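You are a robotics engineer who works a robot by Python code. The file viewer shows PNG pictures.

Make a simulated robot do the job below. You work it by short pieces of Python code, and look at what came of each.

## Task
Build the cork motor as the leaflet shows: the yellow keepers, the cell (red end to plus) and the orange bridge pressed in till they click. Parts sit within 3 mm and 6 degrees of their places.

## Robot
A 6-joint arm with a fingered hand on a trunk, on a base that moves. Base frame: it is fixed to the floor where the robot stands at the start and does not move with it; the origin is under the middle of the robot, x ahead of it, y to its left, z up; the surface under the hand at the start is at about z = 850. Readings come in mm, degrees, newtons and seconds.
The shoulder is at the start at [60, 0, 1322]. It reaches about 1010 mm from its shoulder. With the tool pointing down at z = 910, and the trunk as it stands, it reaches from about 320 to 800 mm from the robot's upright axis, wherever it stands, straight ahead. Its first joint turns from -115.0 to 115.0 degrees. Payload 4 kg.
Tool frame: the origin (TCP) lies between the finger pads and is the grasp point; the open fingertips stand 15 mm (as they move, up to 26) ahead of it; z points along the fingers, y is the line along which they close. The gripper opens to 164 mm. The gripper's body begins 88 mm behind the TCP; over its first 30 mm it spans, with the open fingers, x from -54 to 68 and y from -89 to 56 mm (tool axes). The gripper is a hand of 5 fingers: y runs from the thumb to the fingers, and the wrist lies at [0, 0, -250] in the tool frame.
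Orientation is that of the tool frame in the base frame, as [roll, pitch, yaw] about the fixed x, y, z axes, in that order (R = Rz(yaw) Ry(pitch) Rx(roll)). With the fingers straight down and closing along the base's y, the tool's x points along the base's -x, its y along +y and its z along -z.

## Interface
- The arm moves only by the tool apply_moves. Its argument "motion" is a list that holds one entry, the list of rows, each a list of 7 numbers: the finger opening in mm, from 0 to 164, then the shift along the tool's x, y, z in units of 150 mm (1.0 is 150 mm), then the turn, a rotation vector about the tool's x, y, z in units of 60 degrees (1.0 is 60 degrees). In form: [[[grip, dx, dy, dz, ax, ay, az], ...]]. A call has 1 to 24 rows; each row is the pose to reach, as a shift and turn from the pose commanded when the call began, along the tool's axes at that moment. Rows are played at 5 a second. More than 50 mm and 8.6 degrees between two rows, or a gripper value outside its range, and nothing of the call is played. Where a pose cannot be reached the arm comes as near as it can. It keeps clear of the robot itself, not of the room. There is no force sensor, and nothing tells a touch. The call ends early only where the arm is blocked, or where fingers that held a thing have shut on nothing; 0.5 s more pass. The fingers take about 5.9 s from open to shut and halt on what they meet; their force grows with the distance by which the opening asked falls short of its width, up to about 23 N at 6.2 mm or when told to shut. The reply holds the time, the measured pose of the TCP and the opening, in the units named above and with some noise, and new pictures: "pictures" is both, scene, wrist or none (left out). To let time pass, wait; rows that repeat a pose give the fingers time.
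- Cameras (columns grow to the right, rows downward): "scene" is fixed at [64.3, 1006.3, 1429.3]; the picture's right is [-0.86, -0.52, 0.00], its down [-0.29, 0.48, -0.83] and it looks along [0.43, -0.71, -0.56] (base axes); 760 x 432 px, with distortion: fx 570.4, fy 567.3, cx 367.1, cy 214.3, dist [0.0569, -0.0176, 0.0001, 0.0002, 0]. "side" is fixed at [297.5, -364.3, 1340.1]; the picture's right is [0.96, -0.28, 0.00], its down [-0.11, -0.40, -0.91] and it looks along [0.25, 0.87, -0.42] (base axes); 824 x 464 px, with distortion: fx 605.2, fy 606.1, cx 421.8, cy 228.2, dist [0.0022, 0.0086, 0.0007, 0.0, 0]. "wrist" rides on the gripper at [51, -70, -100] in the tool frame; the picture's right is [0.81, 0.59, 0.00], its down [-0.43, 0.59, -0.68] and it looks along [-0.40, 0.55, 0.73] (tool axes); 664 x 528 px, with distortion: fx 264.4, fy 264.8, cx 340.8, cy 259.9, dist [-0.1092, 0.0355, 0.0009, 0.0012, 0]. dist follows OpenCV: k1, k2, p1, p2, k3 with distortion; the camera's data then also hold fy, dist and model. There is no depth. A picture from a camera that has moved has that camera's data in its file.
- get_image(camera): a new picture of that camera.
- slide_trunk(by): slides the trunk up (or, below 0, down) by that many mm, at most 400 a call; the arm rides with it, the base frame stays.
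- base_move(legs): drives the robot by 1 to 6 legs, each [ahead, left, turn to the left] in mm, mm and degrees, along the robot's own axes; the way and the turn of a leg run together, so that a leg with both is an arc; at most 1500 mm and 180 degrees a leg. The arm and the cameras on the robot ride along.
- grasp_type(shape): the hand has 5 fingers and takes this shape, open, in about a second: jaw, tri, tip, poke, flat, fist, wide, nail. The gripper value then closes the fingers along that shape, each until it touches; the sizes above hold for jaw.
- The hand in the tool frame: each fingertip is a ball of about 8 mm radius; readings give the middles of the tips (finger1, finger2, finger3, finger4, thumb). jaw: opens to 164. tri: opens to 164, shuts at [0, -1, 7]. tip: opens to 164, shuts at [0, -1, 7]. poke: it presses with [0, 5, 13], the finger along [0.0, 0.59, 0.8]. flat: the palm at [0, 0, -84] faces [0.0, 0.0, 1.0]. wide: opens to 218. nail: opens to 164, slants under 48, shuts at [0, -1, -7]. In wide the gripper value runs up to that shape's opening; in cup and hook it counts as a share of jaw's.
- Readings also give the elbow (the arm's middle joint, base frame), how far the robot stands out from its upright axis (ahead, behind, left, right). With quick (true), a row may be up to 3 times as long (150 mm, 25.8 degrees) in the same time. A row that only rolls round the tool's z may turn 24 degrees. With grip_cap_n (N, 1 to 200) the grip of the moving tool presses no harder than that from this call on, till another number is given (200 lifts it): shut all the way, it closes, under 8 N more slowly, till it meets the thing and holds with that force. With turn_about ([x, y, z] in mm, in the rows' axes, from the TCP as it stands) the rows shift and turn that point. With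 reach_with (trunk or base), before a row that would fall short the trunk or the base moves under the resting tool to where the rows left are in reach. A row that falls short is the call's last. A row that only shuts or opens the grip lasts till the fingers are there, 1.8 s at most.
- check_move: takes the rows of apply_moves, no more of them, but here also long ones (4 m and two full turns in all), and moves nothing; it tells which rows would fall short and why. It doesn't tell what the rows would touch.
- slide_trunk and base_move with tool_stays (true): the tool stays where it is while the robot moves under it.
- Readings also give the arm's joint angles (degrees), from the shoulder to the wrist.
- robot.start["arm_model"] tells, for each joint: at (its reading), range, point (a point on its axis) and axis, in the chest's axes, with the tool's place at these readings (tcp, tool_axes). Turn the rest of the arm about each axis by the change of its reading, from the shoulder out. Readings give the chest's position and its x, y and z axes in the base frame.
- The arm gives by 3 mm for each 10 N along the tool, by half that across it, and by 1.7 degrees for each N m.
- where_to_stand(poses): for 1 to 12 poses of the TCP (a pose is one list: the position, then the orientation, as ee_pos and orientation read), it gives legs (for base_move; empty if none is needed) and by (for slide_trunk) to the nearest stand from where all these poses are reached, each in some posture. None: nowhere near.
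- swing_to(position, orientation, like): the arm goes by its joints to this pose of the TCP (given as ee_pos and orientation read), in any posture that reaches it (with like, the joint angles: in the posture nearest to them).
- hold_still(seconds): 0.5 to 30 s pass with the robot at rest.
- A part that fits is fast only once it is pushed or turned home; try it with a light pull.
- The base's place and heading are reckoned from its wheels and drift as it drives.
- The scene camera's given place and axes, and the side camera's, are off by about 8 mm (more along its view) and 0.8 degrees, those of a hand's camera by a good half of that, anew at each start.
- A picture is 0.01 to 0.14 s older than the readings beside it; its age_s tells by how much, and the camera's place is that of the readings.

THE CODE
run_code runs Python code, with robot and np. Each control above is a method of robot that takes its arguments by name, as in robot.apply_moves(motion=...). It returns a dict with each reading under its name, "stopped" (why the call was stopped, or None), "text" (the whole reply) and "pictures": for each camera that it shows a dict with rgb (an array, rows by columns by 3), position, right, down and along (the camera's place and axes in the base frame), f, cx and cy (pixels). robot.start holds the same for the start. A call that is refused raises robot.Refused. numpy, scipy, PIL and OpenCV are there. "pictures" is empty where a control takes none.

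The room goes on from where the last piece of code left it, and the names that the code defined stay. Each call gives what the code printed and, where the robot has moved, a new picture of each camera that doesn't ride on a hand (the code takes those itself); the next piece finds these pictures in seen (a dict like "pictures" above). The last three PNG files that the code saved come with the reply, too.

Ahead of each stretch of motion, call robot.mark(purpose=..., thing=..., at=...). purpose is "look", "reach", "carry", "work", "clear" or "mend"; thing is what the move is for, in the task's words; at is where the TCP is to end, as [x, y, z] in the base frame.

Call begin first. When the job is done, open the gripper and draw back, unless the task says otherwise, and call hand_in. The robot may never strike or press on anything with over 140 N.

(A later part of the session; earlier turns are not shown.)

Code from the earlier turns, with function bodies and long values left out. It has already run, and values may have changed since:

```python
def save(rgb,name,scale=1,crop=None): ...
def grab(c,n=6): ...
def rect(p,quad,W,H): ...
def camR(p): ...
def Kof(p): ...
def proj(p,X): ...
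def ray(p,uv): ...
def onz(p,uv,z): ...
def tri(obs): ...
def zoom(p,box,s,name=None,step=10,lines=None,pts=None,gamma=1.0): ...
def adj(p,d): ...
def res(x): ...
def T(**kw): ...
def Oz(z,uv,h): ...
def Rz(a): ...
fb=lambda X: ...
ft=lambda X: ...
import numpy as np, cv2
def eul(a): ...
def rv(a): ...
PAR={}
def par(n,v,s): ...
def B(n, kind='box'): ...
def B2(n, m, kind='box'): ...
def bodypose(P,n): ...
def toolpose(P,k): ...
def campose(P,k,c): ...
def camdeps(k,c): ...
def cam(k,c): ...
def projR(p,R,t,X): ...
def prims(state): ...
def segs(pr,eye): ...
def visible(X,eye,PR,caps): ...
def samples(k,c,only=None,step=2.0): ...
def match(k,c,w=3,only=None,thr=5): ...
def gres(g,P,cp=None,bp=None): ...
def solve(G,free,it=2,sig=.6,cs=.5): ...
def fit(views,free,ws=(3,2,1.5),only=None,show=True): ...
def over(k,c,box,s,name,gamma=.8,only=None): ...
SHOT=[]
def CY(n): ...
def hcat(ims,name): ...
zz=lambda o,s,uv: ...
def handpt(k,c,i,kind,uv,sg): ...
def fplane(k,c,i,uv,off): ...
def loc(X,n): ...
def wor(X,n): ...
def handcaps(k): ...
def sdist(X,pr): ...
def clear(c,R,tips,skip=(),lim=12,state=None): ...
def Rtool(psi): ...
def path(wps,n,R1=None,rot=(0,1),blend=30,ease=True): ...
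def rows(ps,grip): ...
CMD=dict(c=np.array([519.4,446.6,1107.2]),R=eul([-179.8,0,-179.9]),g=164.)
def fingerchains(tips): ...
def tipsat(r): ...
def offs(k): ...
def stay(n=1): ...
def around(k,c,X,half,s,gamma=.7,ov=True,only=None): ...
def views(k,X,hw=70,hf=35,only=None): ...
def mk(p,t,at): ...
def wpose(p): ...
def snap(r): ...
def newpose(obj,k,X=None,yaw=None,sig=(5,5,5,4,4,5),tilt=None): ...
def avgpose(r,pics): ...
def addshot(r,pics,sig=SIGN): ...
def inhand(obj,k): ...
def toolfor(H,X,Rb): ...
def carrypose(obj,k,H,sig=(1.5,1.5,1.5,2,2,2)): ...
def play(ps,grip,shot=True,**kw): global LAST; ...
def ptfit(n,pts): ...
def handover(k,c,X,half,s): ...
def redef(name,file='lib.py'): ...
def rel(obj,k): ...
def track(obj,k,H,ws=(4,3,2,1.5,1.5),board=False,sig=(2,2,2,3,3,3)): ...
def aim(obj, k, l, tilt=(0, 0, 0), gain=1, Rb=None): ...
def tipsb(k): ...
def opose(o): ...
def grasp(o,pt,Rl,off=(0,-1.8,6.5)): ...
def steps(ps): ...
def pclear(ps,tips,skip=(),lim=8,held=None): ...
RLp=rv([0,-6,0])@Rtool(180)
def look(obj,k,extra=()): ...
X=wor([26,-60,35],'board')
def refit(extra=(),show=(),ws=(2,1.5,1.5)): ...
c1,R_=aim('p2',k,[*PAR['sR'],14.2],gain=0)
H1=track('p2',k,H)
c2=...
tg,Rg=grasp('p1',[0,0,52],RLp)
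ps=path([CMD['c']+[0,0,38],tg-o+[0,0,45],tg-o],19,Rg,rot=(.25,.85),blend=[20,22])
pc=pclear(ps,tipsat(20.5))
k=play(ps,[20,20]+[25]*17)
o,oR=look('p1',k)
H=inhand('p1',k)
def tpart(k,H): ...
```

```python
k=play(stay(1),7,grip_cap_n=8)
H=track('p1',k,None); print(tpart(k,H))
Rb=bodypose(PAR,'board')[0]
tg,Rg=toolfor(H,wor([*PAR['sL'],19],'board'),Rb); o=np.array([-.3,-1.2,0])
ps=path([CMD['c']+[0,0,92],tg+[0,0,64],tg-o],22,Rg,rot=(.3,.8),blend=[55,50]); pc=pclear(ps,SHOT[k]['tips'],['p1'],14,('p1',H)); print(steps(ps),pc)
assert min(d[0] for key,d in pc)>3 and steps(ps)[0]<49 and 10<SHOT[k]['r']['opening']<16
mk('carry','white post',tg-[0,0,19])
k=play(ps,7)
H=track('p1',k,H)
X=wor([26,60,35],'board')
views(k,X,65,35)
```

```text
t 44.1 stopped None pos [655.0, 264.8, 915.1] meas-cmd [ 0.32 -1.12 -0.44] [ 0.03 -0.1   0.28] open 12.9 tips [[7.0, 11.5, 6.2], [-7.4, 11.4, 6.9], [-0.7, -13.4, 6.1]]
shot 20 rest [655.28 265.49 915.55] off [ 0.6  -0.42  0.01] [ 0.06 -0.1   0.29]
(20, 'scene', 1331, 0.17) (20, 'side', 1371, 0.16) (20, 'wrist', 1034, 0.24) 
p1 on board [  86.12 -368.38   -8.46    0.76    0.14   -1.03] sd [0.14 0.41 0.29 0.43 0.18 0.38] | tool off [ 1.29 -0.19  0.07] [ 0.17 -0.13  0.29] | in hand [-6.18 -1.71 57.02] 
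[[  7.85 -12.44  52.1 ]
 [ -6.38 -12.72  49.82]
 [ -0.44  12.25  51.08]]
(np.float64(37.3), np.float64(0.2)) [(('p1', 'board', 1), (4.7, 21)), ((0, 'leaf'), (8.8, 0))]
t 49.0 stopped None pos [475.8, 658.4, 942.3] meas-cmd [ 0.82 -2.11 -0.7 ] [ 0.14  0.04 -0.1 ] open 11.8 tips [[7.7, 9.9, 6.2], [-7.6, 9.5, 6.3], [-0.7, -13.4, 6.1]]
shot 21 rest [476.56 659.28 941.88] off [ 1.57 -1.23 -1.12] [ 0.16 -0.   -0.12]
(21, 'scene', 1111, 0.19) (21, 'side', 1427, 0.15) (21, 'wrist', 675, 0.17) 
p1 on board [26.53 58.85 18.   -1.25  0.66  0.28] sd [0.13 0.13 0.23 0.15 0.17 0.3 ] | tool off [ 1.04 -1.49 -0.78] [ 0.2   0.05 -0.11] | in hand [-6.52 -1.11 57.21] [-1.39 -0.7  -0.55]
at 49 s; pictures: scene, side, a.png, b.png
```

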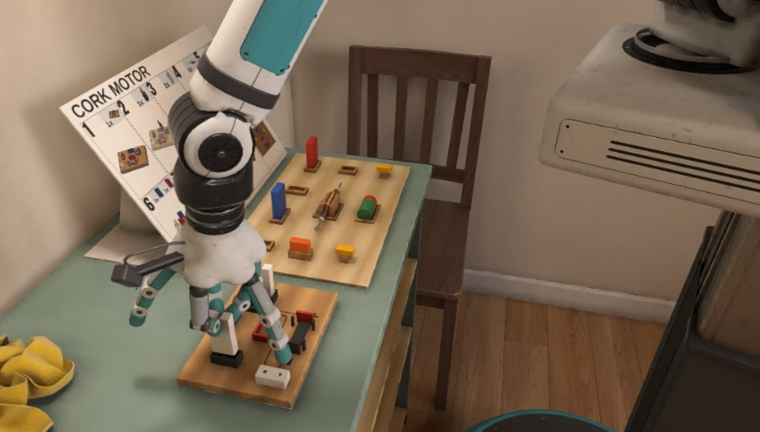

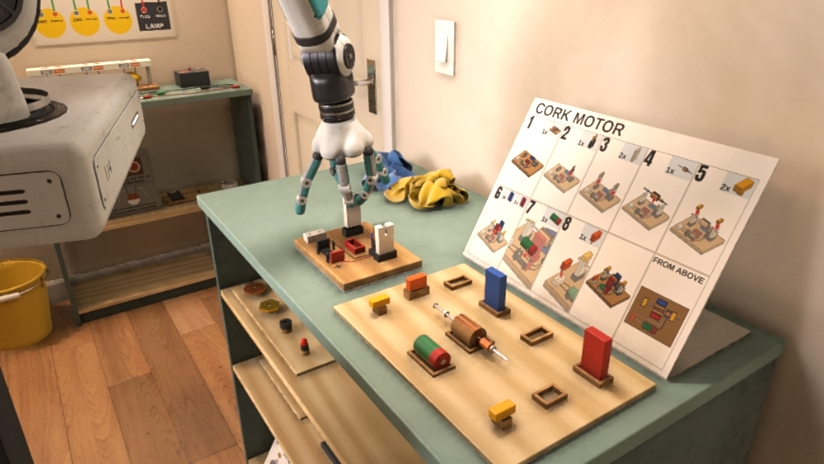

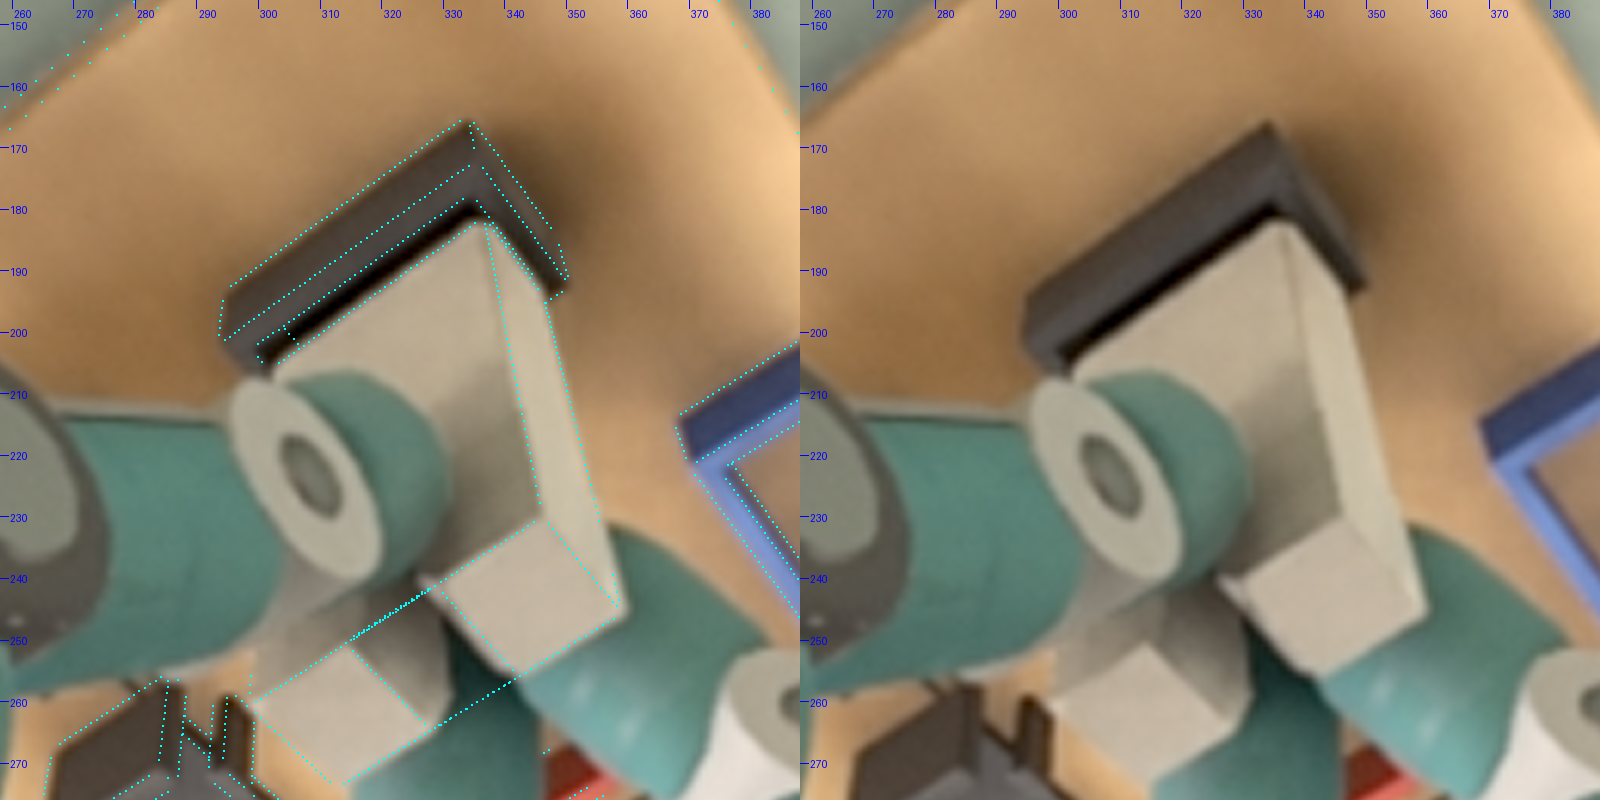

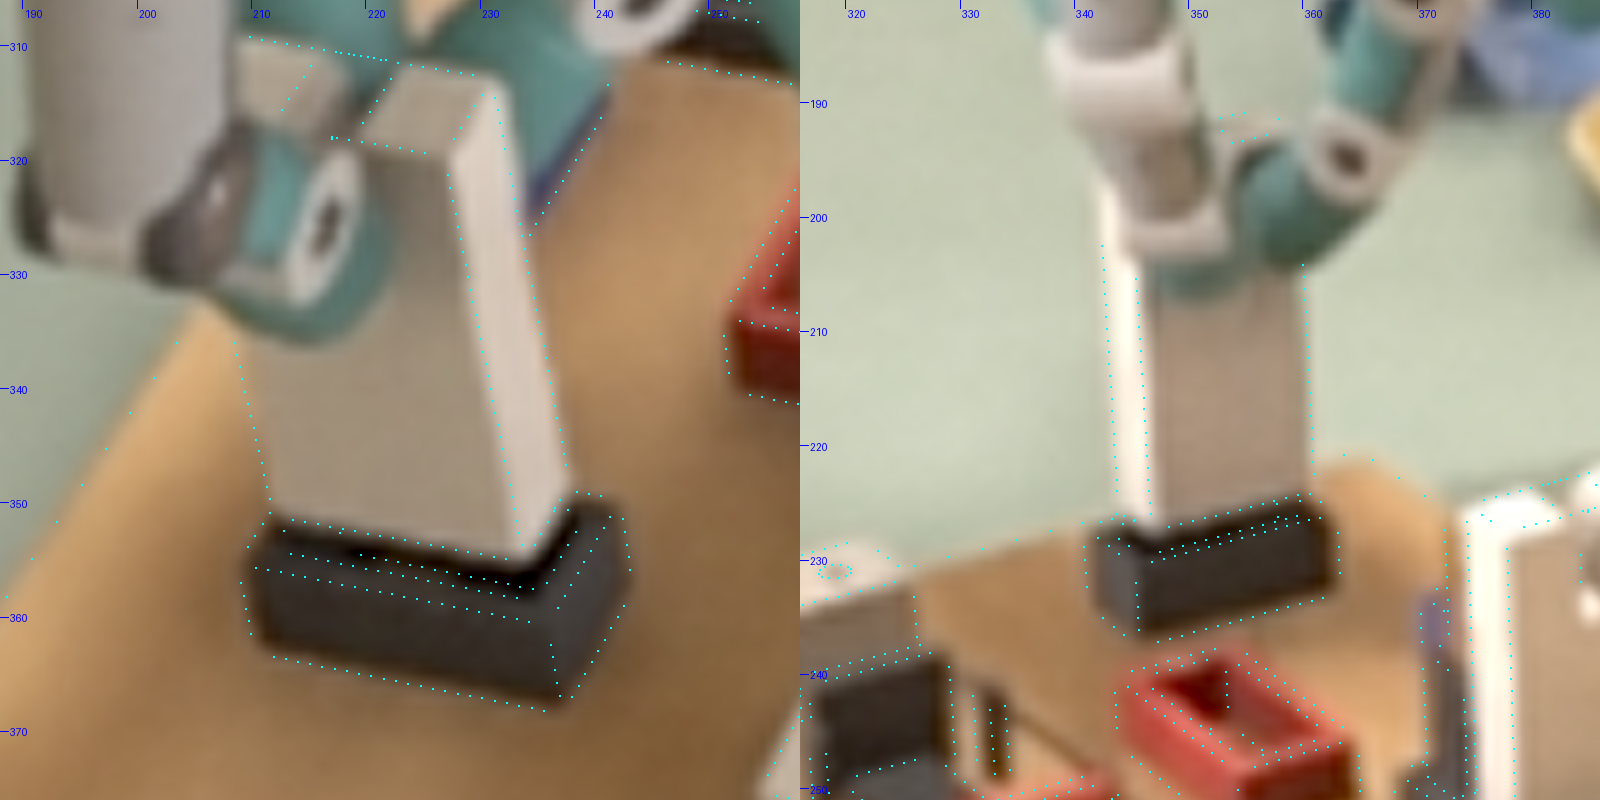

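```python
c1,R_=aim('p1',k,[*PAR['sL'],16.2]); dz=np.array([0,0,1.])
k=play([(c1,R_),(c1-1.3*dz,R_),(c1-3*dz,R_),(c1-5*dz,R_)],7)
H1=track('p1',k,H)
if rel('p1',k)[2]<12.8 and np.linalg.norm(H1[1]-H[1])<1.6:
    H=H1; c2,_=aim('p1',k,[*PAR['sL'],1.3],gain=0)
    play(path([c2],3),7,shot=False)
    mk('clear','white post',c2)
    k=play(stay(1),25)
    newpose('p1',k,wor([*PAR['sL'],0],'board'),tilt=(0,0)); track('p1',k,None); print(tipsb(k))
views(k,X,65,35)
```

```text
t 50.2 stopped None pos [474.3, 658.3, 934.7] meas-cmd [ 0.77 -1.57 -1.47] [ 0.   -0.01  0.01] open 11.9 tips [[7.7, 9.9, 6.2], [-7.6, 9.5, 6.3], [-0.7, -13.4, 6.1]]
shot 22 rest [475.18 658.28 935.15] off [ 1.66 -1.59 -1.03] [ 0.02 -0.02  0.07]
(22, 'scene', 1071, 0.18) (22, 'side', 1429, 0.15) (22, 'wrist', 689, 0.17) 
p1 on board [25.74 59.18 10.72 -0.39 -0.21 -0.22] sd [0.11 0.14 0.25 0.16 0.15 0.31] | tool off [ 1.28 -1.76 -1.13] [0.05 0.01 0.16] | in hand [-6.56 -0.85 57.33] [-0.31  0.22  0.46]
t 51.2 stopped None pos [473.0, 657.3, 926.4] meas-cmd [-0.2  -3.24 -0.36] [ 0.   -0.01  0.01] open 12.5 tips [[7.7, 9.9, 6.2], [-7.6, 9.5, 6.3], [-0.7, -13.4, 6.1]]
t 52.7 stopped None pos [472.3, 659.1, 925.5] meas-cmd [-0.9  -1.44 -1.26] [ 0.   -0.01  0.01] open 23.6 tips [[12.1, 16.1, 5.6], [-11.8, 15.9, 7.0], [-0.2, -20.0, 7.5]]
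shot 23 rest [472.89 659.65 925.65] off [-0.31 -0.89 -1.1 ] [0.06 0.   0.06]
(23, 'scene', 1045, 0.18) (23, 'side', 1428, 0.16) (23, 'wrist', 702, 0.18) 
p1 on board [26.02 59.76  0.12 -0.01 -0.05 -0.67] sd [0.18 0.4  0.26 0.45 0.22 0.36] | tool off [ 0.42 -1.27 -1.23] [0.1  0.02 0.18] | in hand [-5.65  0.11 58.52] 
[[131.62  97.18  81.75]
 [ 37.58  43.37  54.61]
 [ 14.03  43.06  50.32]
 [-87.67  91.72  54.83]
 [ 24.76  79.21  51.67]]
at 53 s; pictures: scene, side, a.png, b.png
```

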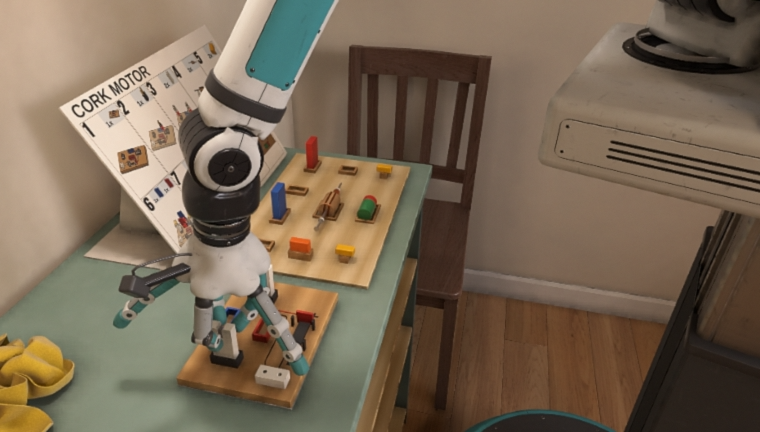

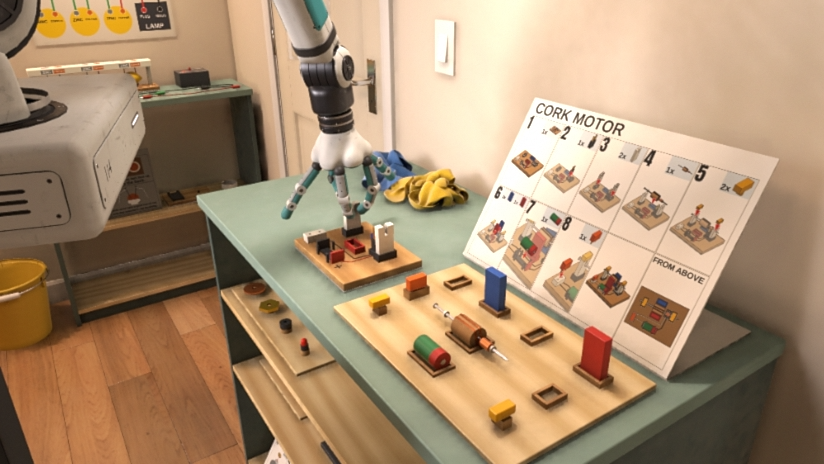

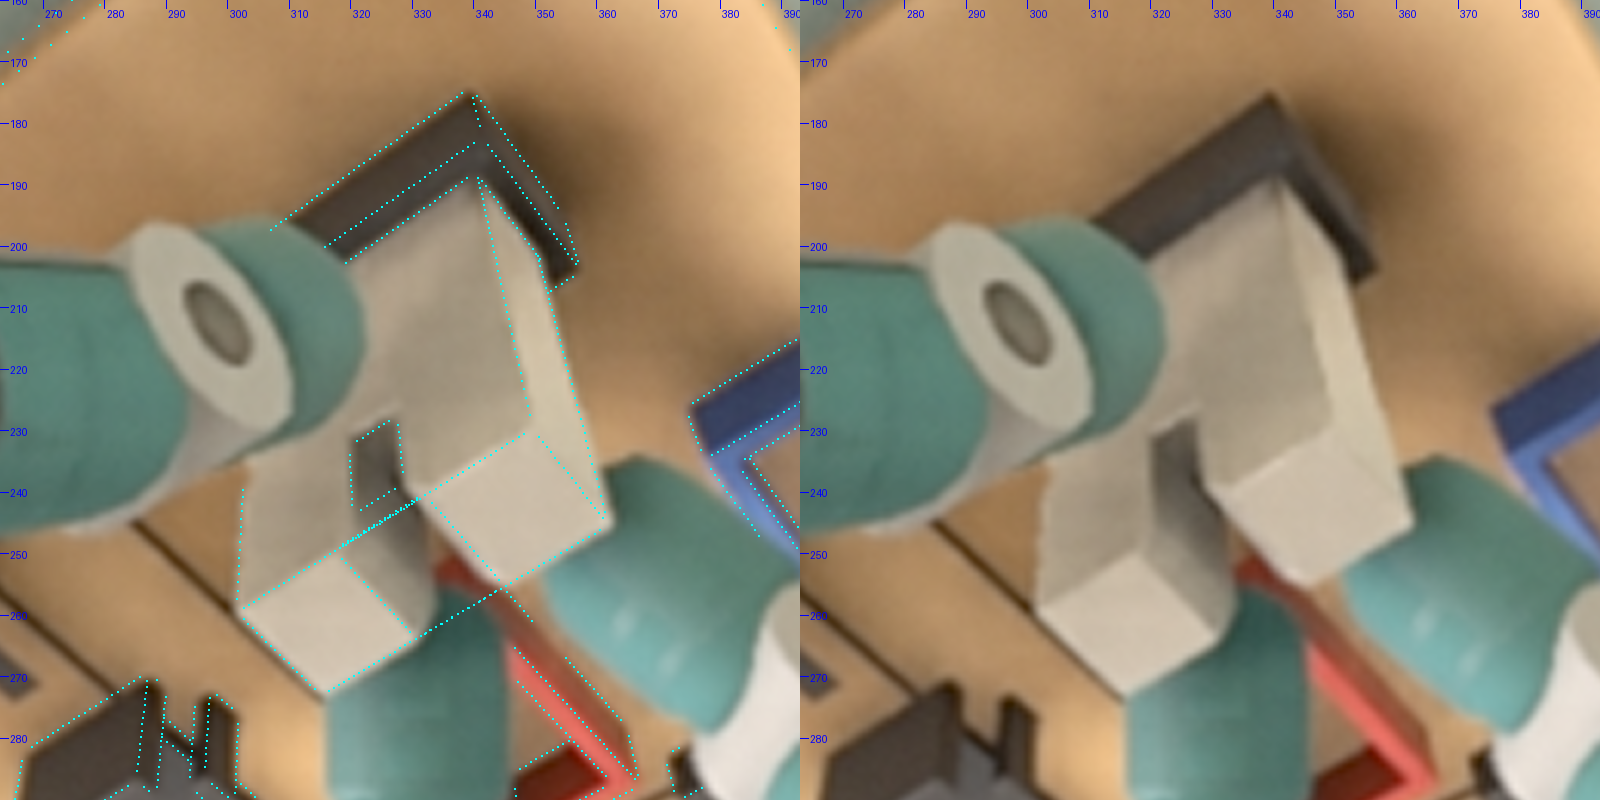

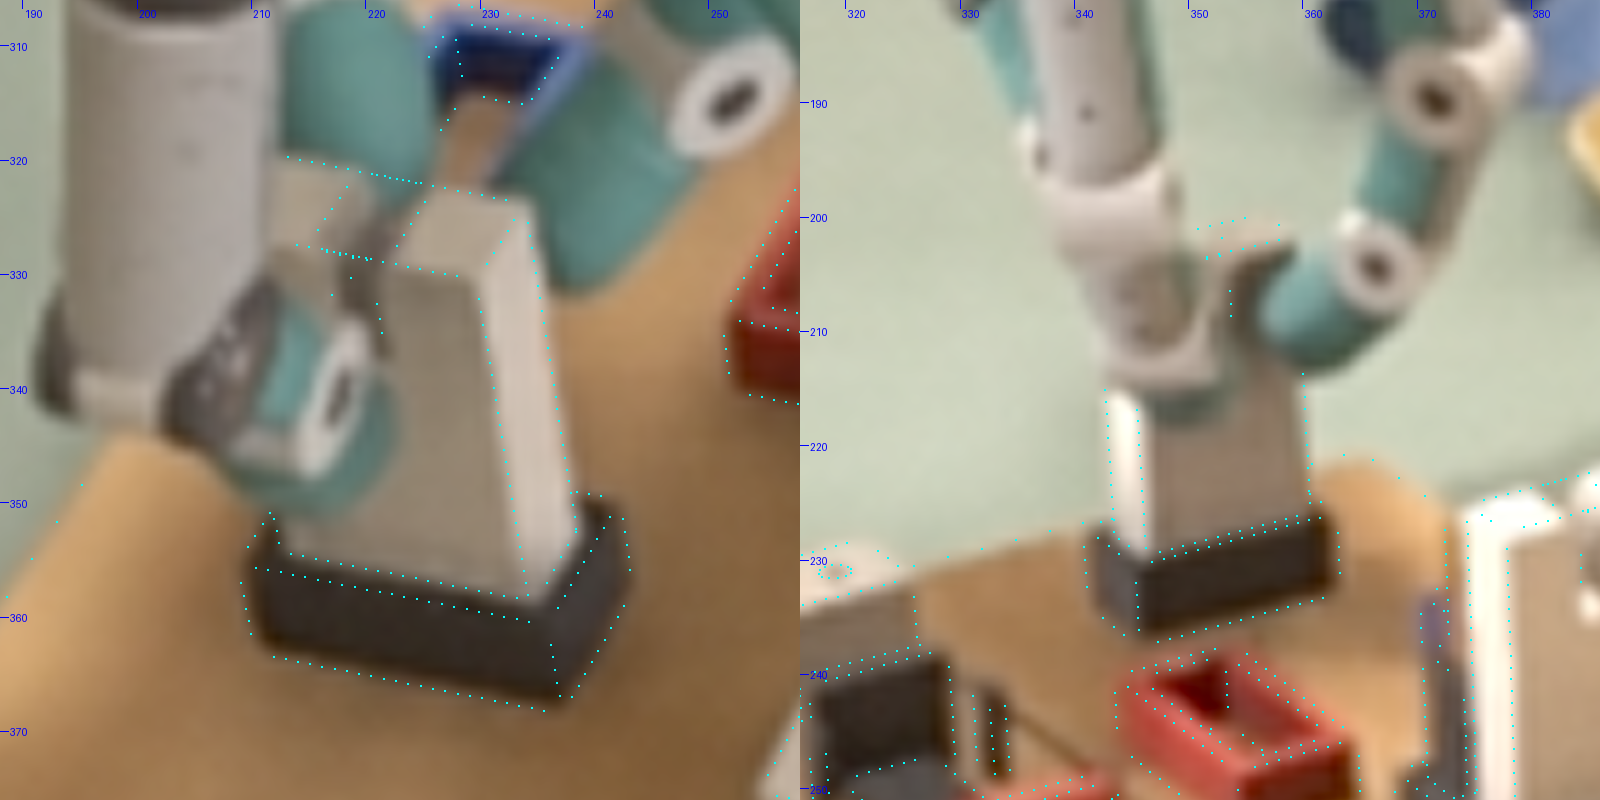

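```python
refit(extra=[(19,'wrist'),(19,'scene'),(19,'side'),(23,'wrist'),(23,'scene'),(23,'side')],show=['rotor_0','cork','axle','comm','col1','col2','nhead','zr','hrot','post','slot'])
print(rel('p1',23),rel('p2',23),rel('brush',23))
RLr=Rtool(-90)
tg,Rg=grasp('rotor',[0,0,0],RLr,(0,-2.4,6.7)); print(tg,clear(tg,Rg,tipsat(30)))
o=np.array([.8,-.6,-.3])
ps=path([CMD['c']+[0,0,42],np.r_[tg[:2],962],tg-o+[0,0,22]],21,Rg,rot=(.17,.88),blend=[22,45]); pc=pclear(ps,tipsat(28),lim=14); print(steps(ps),pc)
assert min(d[0] for key,d in pc)>3 and steps(ps)[0]<49 and steps(ps)[1]<8.5
mk('reach','cork rotor',tg)
k=play(ps,44)
o,oR=look('rotor',k)
views(k,tg-[0,0,6],110,50)
```

```text
rotor_0 [563.87 291.05 871.7   -0.06  -0.02  17.15] [0.27 0.28 0.34 0.1  0.29 0.06]
cork [14.96 42.04] [0.04 0.09]
axle [  1.96 156.2    0.6 ] [0.04 1.79 0.91]
comm [  6.04  16.03 -39.04] [0.03 0.07 0.06]
col1 [ 4.89  2.74 51.62] [0.08 0.16 0.1 ]
col2 [  4.9    2.64 -51.5 ] [0.07 0.08 0.07]
nhead [ 4.45  1.61 78.89] [0.08 0.15 0.12]
zr [43.66 55.75  5.14  3.66] [0.09 0.09 0.08 0.05]
hrot [-7.63  9.92] [0.06 0.07]
post [29.68 11.73 62.25] [0.07 0.06 0.22]
slot [ 5.29 47.94  9.09] [0.18 0.45 0.09]
[26.06 59.82  0.07  0.17 -0.11 -0.61] [ 25.59 -59.73  -0.26   0.67  -0.25   0.19] [ 25.79 -39.03  -0.31   0.35   0.13  -0.75]
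[566.16 291.76 878.4 ] [((1, 'tray', 6), 1.9), ((2, 'tray', 6), 1.9), ((1, 'rotor', 0), 3.5), ((2, 'rotor', 0), 3.5), ((4, 'tray', 6), 4.4), ((4, 'rotor', 0), 4.4), ((1, 'tray', 0), 6.7), ((2, 'tray', 0), 6.7), ((4, 'tray', 0), 6.7)]
(np.float64(32.7), np.float64(7.1)) [((1, 'p1', 0), (7.4, 0)), ((2, 'p1', 0), (8.3, 1)), ((2, 'rotor', 0), (9.7, 20)), ((1, 'rotor', 0), (9.8, 20)), ((4, 'rotor', 0), (11.0, 20)), ((1, 'p1', 2), (11.5, 1)), ((2, 'p1', 2), (11.9, 1)), ((1, 'p1', 1), (12.6, 0)), ((2, 'p1', 1), (13.1, 0))]
t 57.2 stopped None pos [565.7, 290.3, 901.2] meas-cmd [ 0.34 -2.06  0.5 ] [-0.1  -0.03  0.35] open 43.0 tips [[18.3, 23.9, 5.9], [-17.0, 24.2, 6.7], [0.3, -30.5, 6.8]]
shot 24 rest [565.92 290.68 900.74] off [ 0.56 -1.68  0.04] [-0.07  0.03  0.34]
rotor [563.81 291.05 871.7    0.     0.    17.19] [0.03 0.02 0.05 0.11 0.29 0.04] tool off [ 0.64 -1.9  -0.14] [-0.02  0.21  0.33] n [ 0.08 -0.22 -0.19  0.05  0.17 -0.01]
at 57 s; pictures: scene, side, a.png, b.png
```

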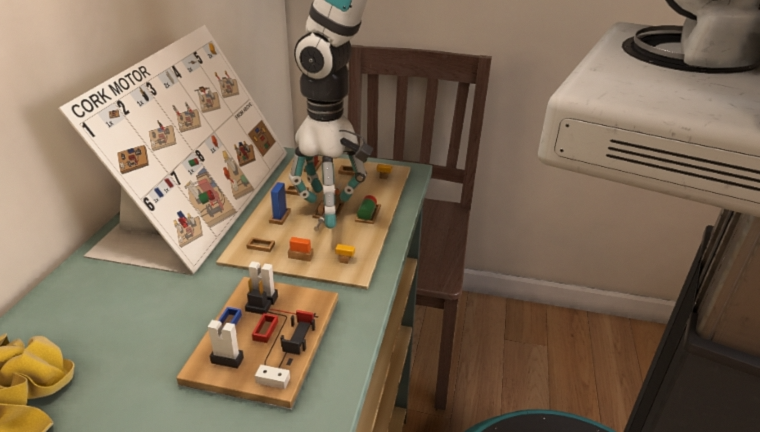

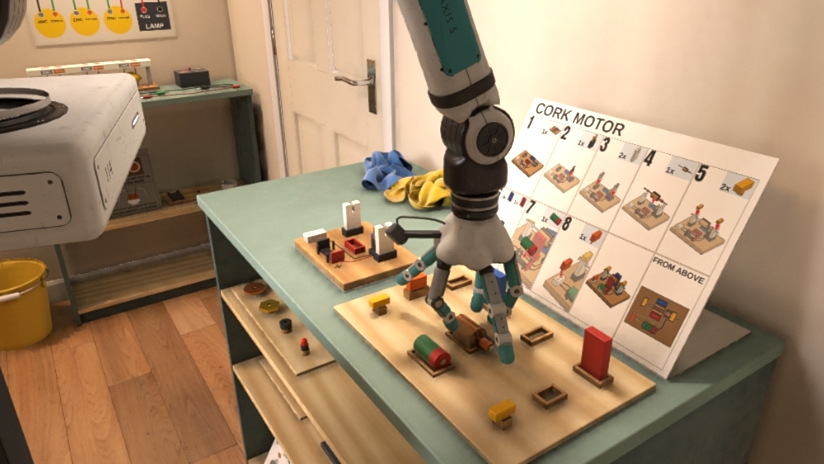

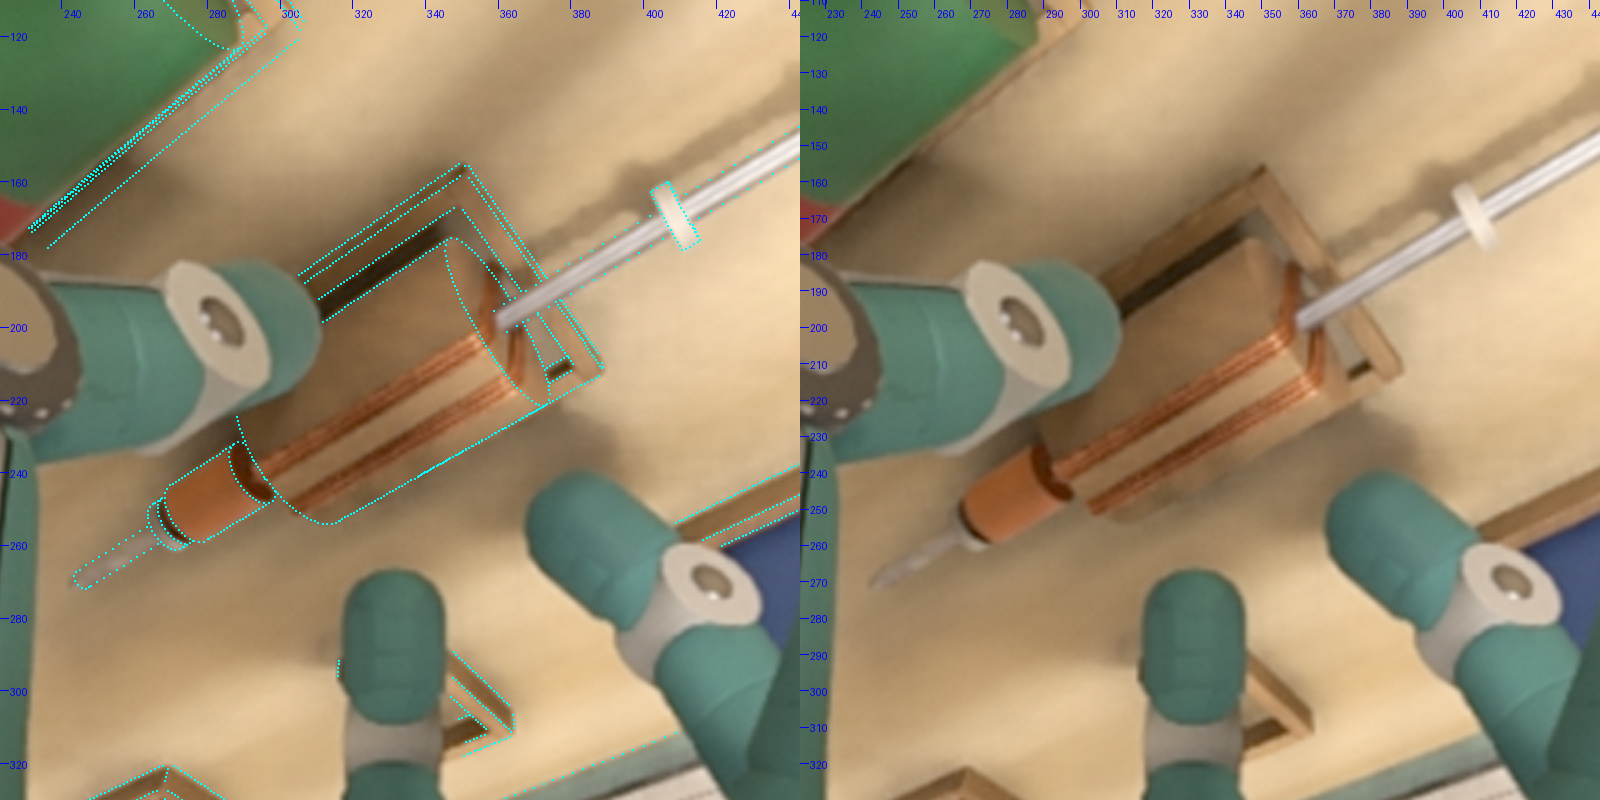

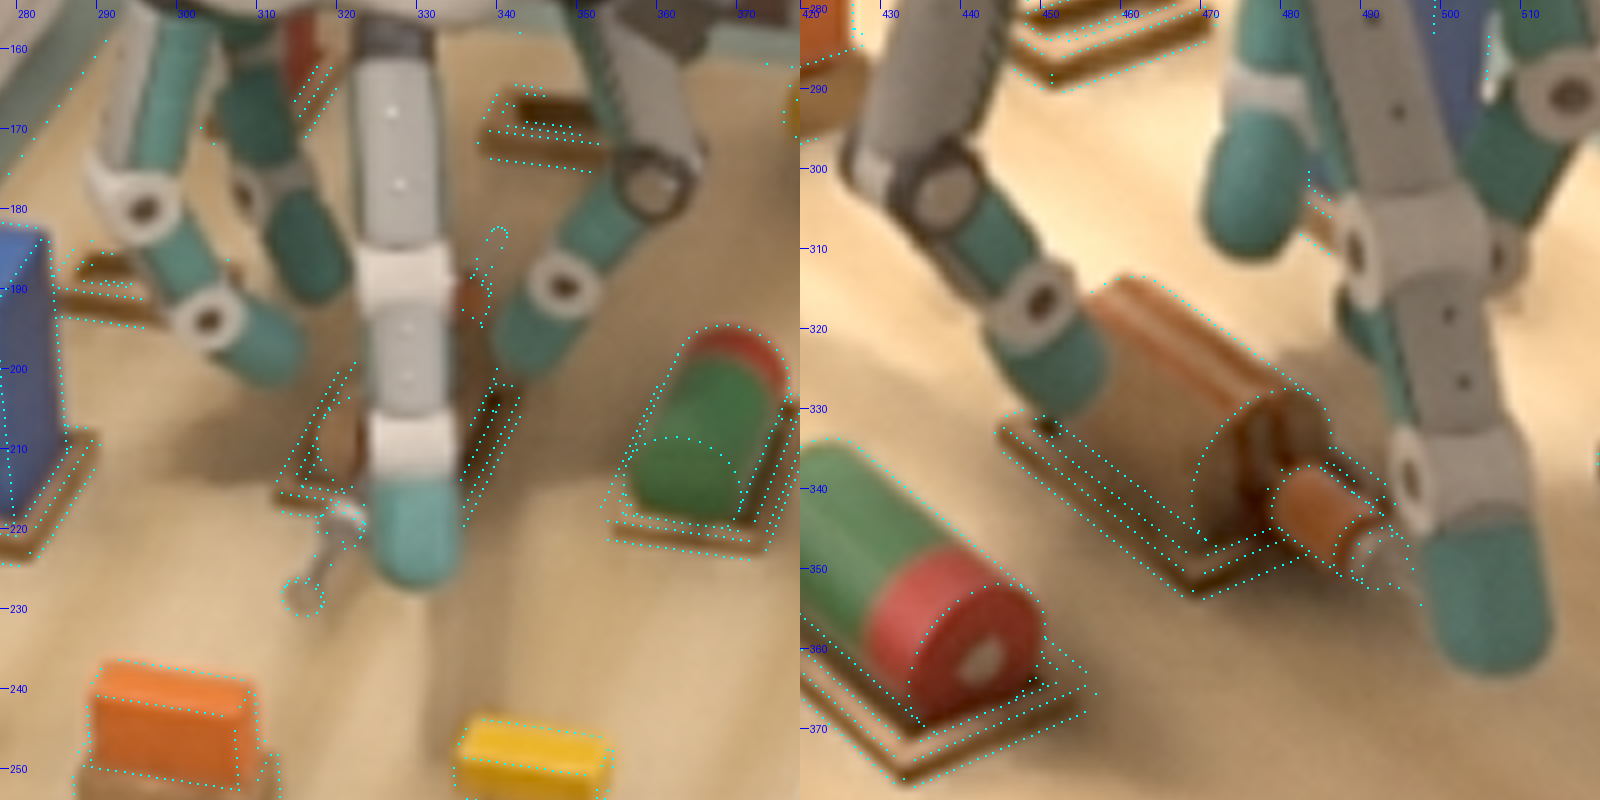

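```python
tg,Rg=grasp('rotor',[0,0,-.8],RLr,(0,-2.4,6.6))
k=play(path([tg-[.6,-1.3,0]],4,Rg),41)
o,oR=look('rotor',k); H=inhand('rotor',k); tp=tpart(k,H); print(tp)
if tp[:,2].mean()<.8:
    k=play(stay(1),26,grip_cap_n=8)
    H=track('rotor',k,None,sig=(2,2,2,1,1,3)); print(tpart(k,H))
views(k,tg-[0,0,6],110,50)
```

```text
t 58.3 stopped None pos [566.5, 291.6, 877.8] meas-cmd [ 0.99 -1.46  0.3 ] [-0.07 -0.13  0.21] open 41.1 tips [[16.9, 23.3, 6.3], [-15.9, 21.7, 5.4], [0.3, -29.1, 7.1]]
shot 25 rest [566.12 291.87 877.87] off [ 0.62 -1.19  0.36] [-0.07  0.01  0.24]
rotor [563.81 291.06 871.68  -0.01   0.    17.18] [0.03 0.02 0.05 0.1  0.29 0.03] tool off [ 0.93 -1.58  0.82] [-0.05  0.2   0.23] n [ 0.31 -0.4   0.45  0.01  0.19 -0.01]
[[ 25.84  16.62   0.26]
 [ 24.38 -16.19   1.16]
 [-26.49  -0.19  -0.36]]
t 59.6 stopped None pos [566.3, 291.7, 877.3] meas-cmd [ 0.79 -1.36 -0.2 ] [-0.07 -0.13  0.21] open 32.5 tips [[12.8, 19.0, 4.9], [-13.4, 18.3, 5.5], [0.7, -23.6, 5.9]]
shot 26 rest [566.33 292.56 877.74] off [ 0.82 -0.5   0.23] [-0.09  0.    0.22]
(26, 'scene', 1166, 0.16) (26, 'side', 1104, 0.16) (26, 'wrist', 1278, 0.29) 
rotor on board [   6.   -319.04    5.34    0.35    0.02    0.57] sd [0.09 0.05 0.11 0.32 0.95 0.1 ] | tool off [ 0.71 -1.48  0.16] [-0.08  0.11  0.23] | in hand [ 0.78 -1.82  5.61] 
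[[ 20.79  12.08   0.58]
 [ 20.17 -14.12   0.15]
 [-21.78  -0.15  -0.24]]
at 60 s; pictures: scene, side, a.png, b.png
```

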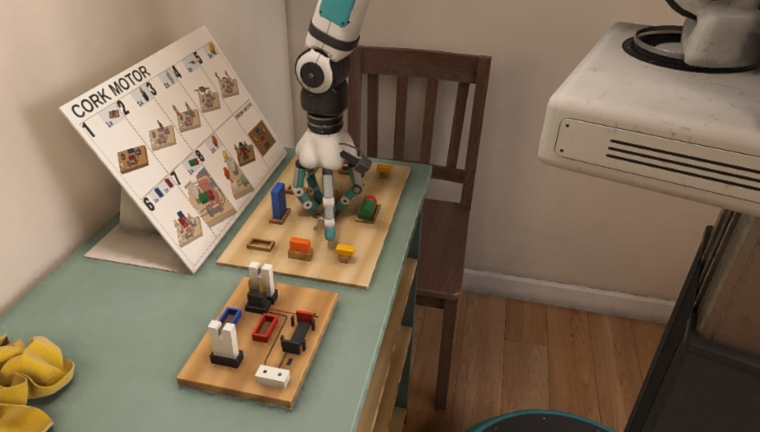

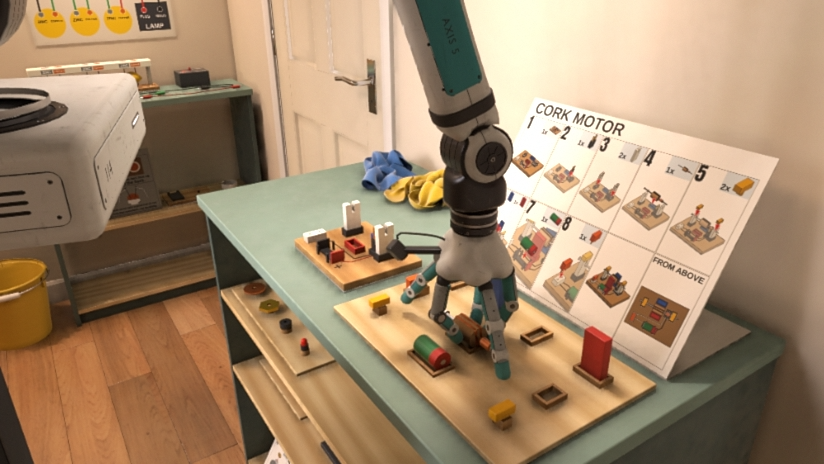

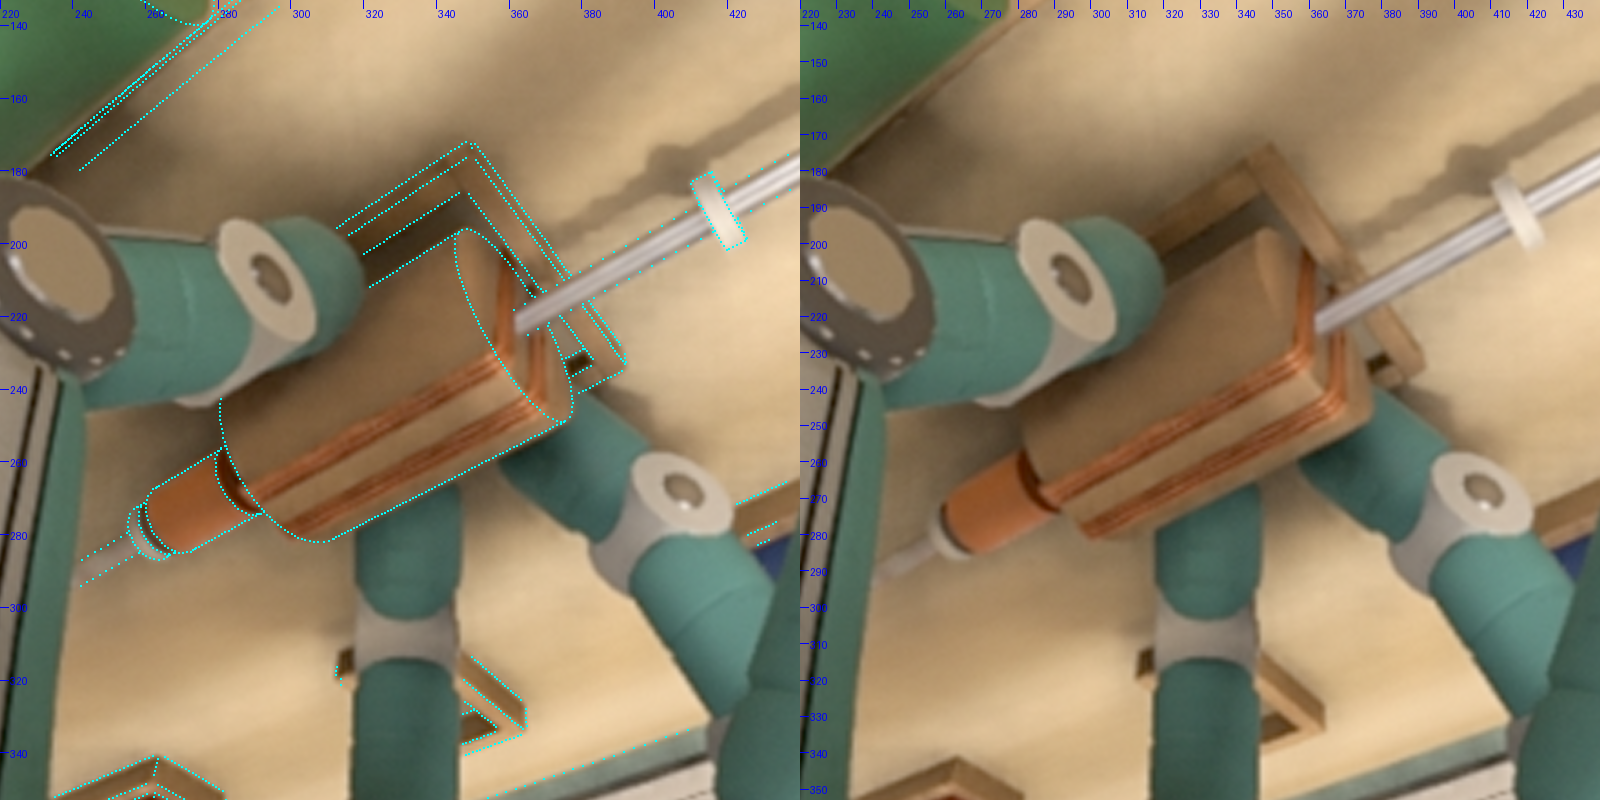

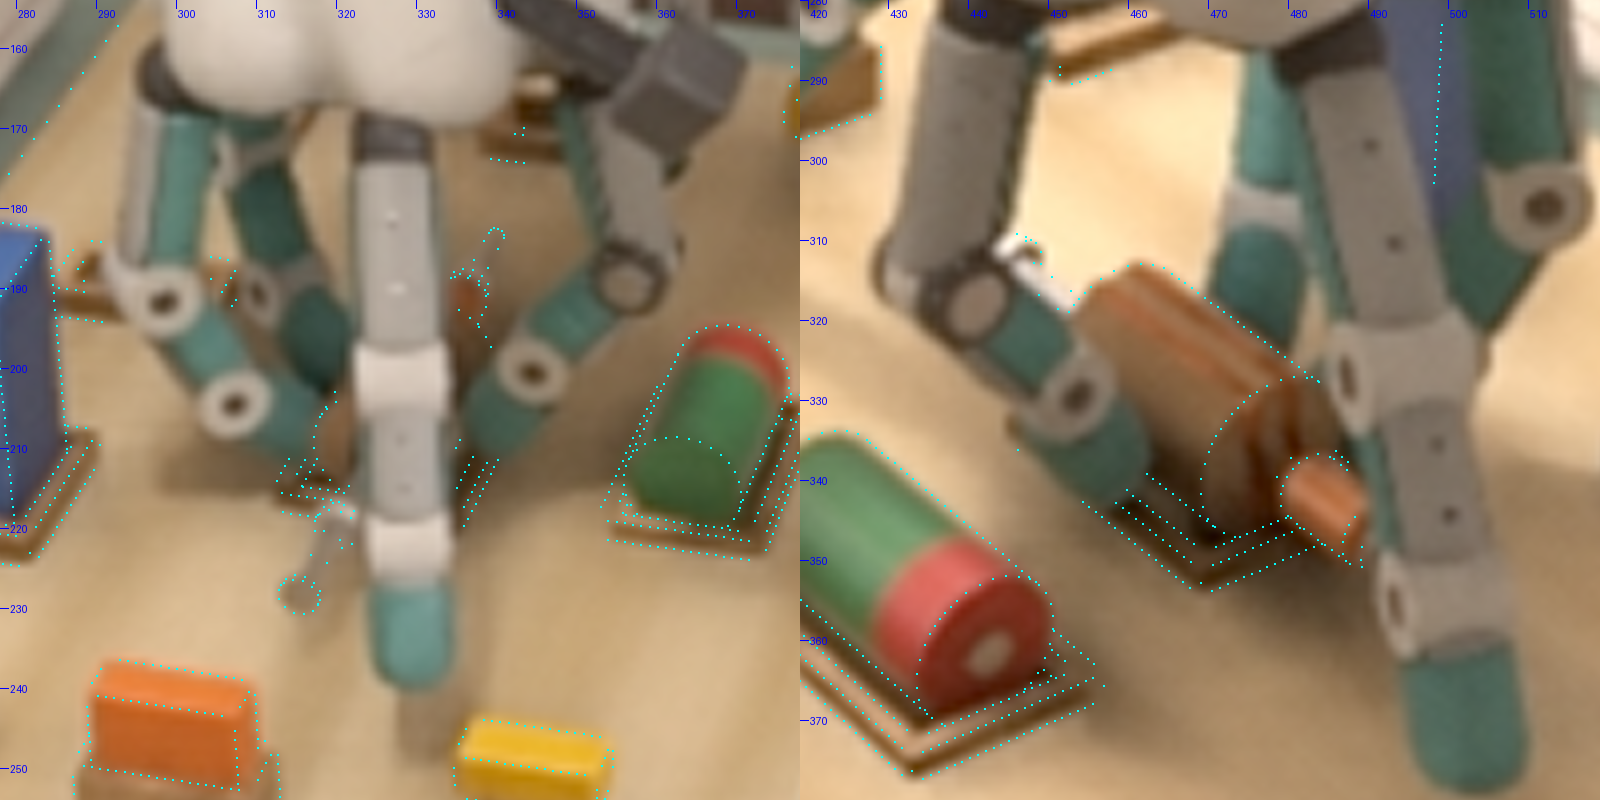

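```python
Rb=bodypose(PAR,'board')[0]
tg,Rg=toolfor(H,wor([25.7,0,70],'board'),Rb); o=np.array([.3,-1.3,-.3])
ps=path([CMD['c']+[0,0,90],tg+[0,0,24],tg-o],22,Rg,rot=(.3,.8),blend=[60,20]); pc=pclear(ps,SHOT[k]['tips'],['rotor'],12,('rotor',H)); print(steps(ps),pc)
assert min(d[0] for key,d in pc)>2 and steps(ps)[0]<49
mk('carry','cork rotor',tg-[0,0,20])
k=play(ps,26)
H=track('rotor',k,H,sig=(2,2,2,1,1,3)); print(tpart(k,H))
X=wor([26,0,60],'board')
over(k,'wrist',(180,90,520,330),4.5,'a.png')
hcat([around(k,'scene',X,55,7),around(k,'side',X,45,8.5)],'b.png')
```

```text
(np.float64(27.3), np.float64(0.1)) [((4, 'tray', 6), (2.8, 0)), ((2, 'tray', 6), (3.0, 0)), ((1, 'tray', 6), (3.6, 0)), (('rotor', 'p1', 0), (4.3, 21)), (('rotor', 'p1', 2), (4.3, 21)), (('rotor', 'p2', 0), (5.5, 21)), (('rotor', 'p2', 2), (5.5, 21)), ((4, 'tray', 0), (7.7, 0)), (('rotor', 'p1', 1), (7.8, 21)), ((2, 'tray', 0), (8.1, 0)), (('rotor', 'p2', 1), (8.6, 21)), ((1, 'tray', 0), (8.7, 0))]
t 64.3 stopped None pos [492.5, 603.1, 940.6] meas-cmd [-0.7  -1.07 -1.99] [-0.04  0.08  0.06] open 31.9 tips [[12.9, 17.6, 5.8], [-14.3, 16.9, 6.2], [0.7, -23.6, 5.9]]
shot 27 rest [493.06 602.81 941.06] off [-0.14 -1.36 -1.53] [-0.03  0.11  0.09]
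(27, 'scene', 1028, 0.17) (27, 'side', 1344, 0.14) (27, 'wrist', 1399, 0.23) 
rotor on board [24.73 -0.51 69.14 -0.26  0.12 -1.36] sd [0.1  0.06 0.13 0.29 0.95 0.09] | tool off [ 0.08 -1.49 -0.91] [0.14 0.17 0.12] | in hand [ 0.38 -2.51  5.87] [ 0.   -0.44  1.48]
[[ 19.74  13.1    0.03]
 [ 19.82 -14.11  -0.39]
 [-21.09  -0.29   0.02]]
at 64 s; pictures: scene, side, a.png, b.png
```

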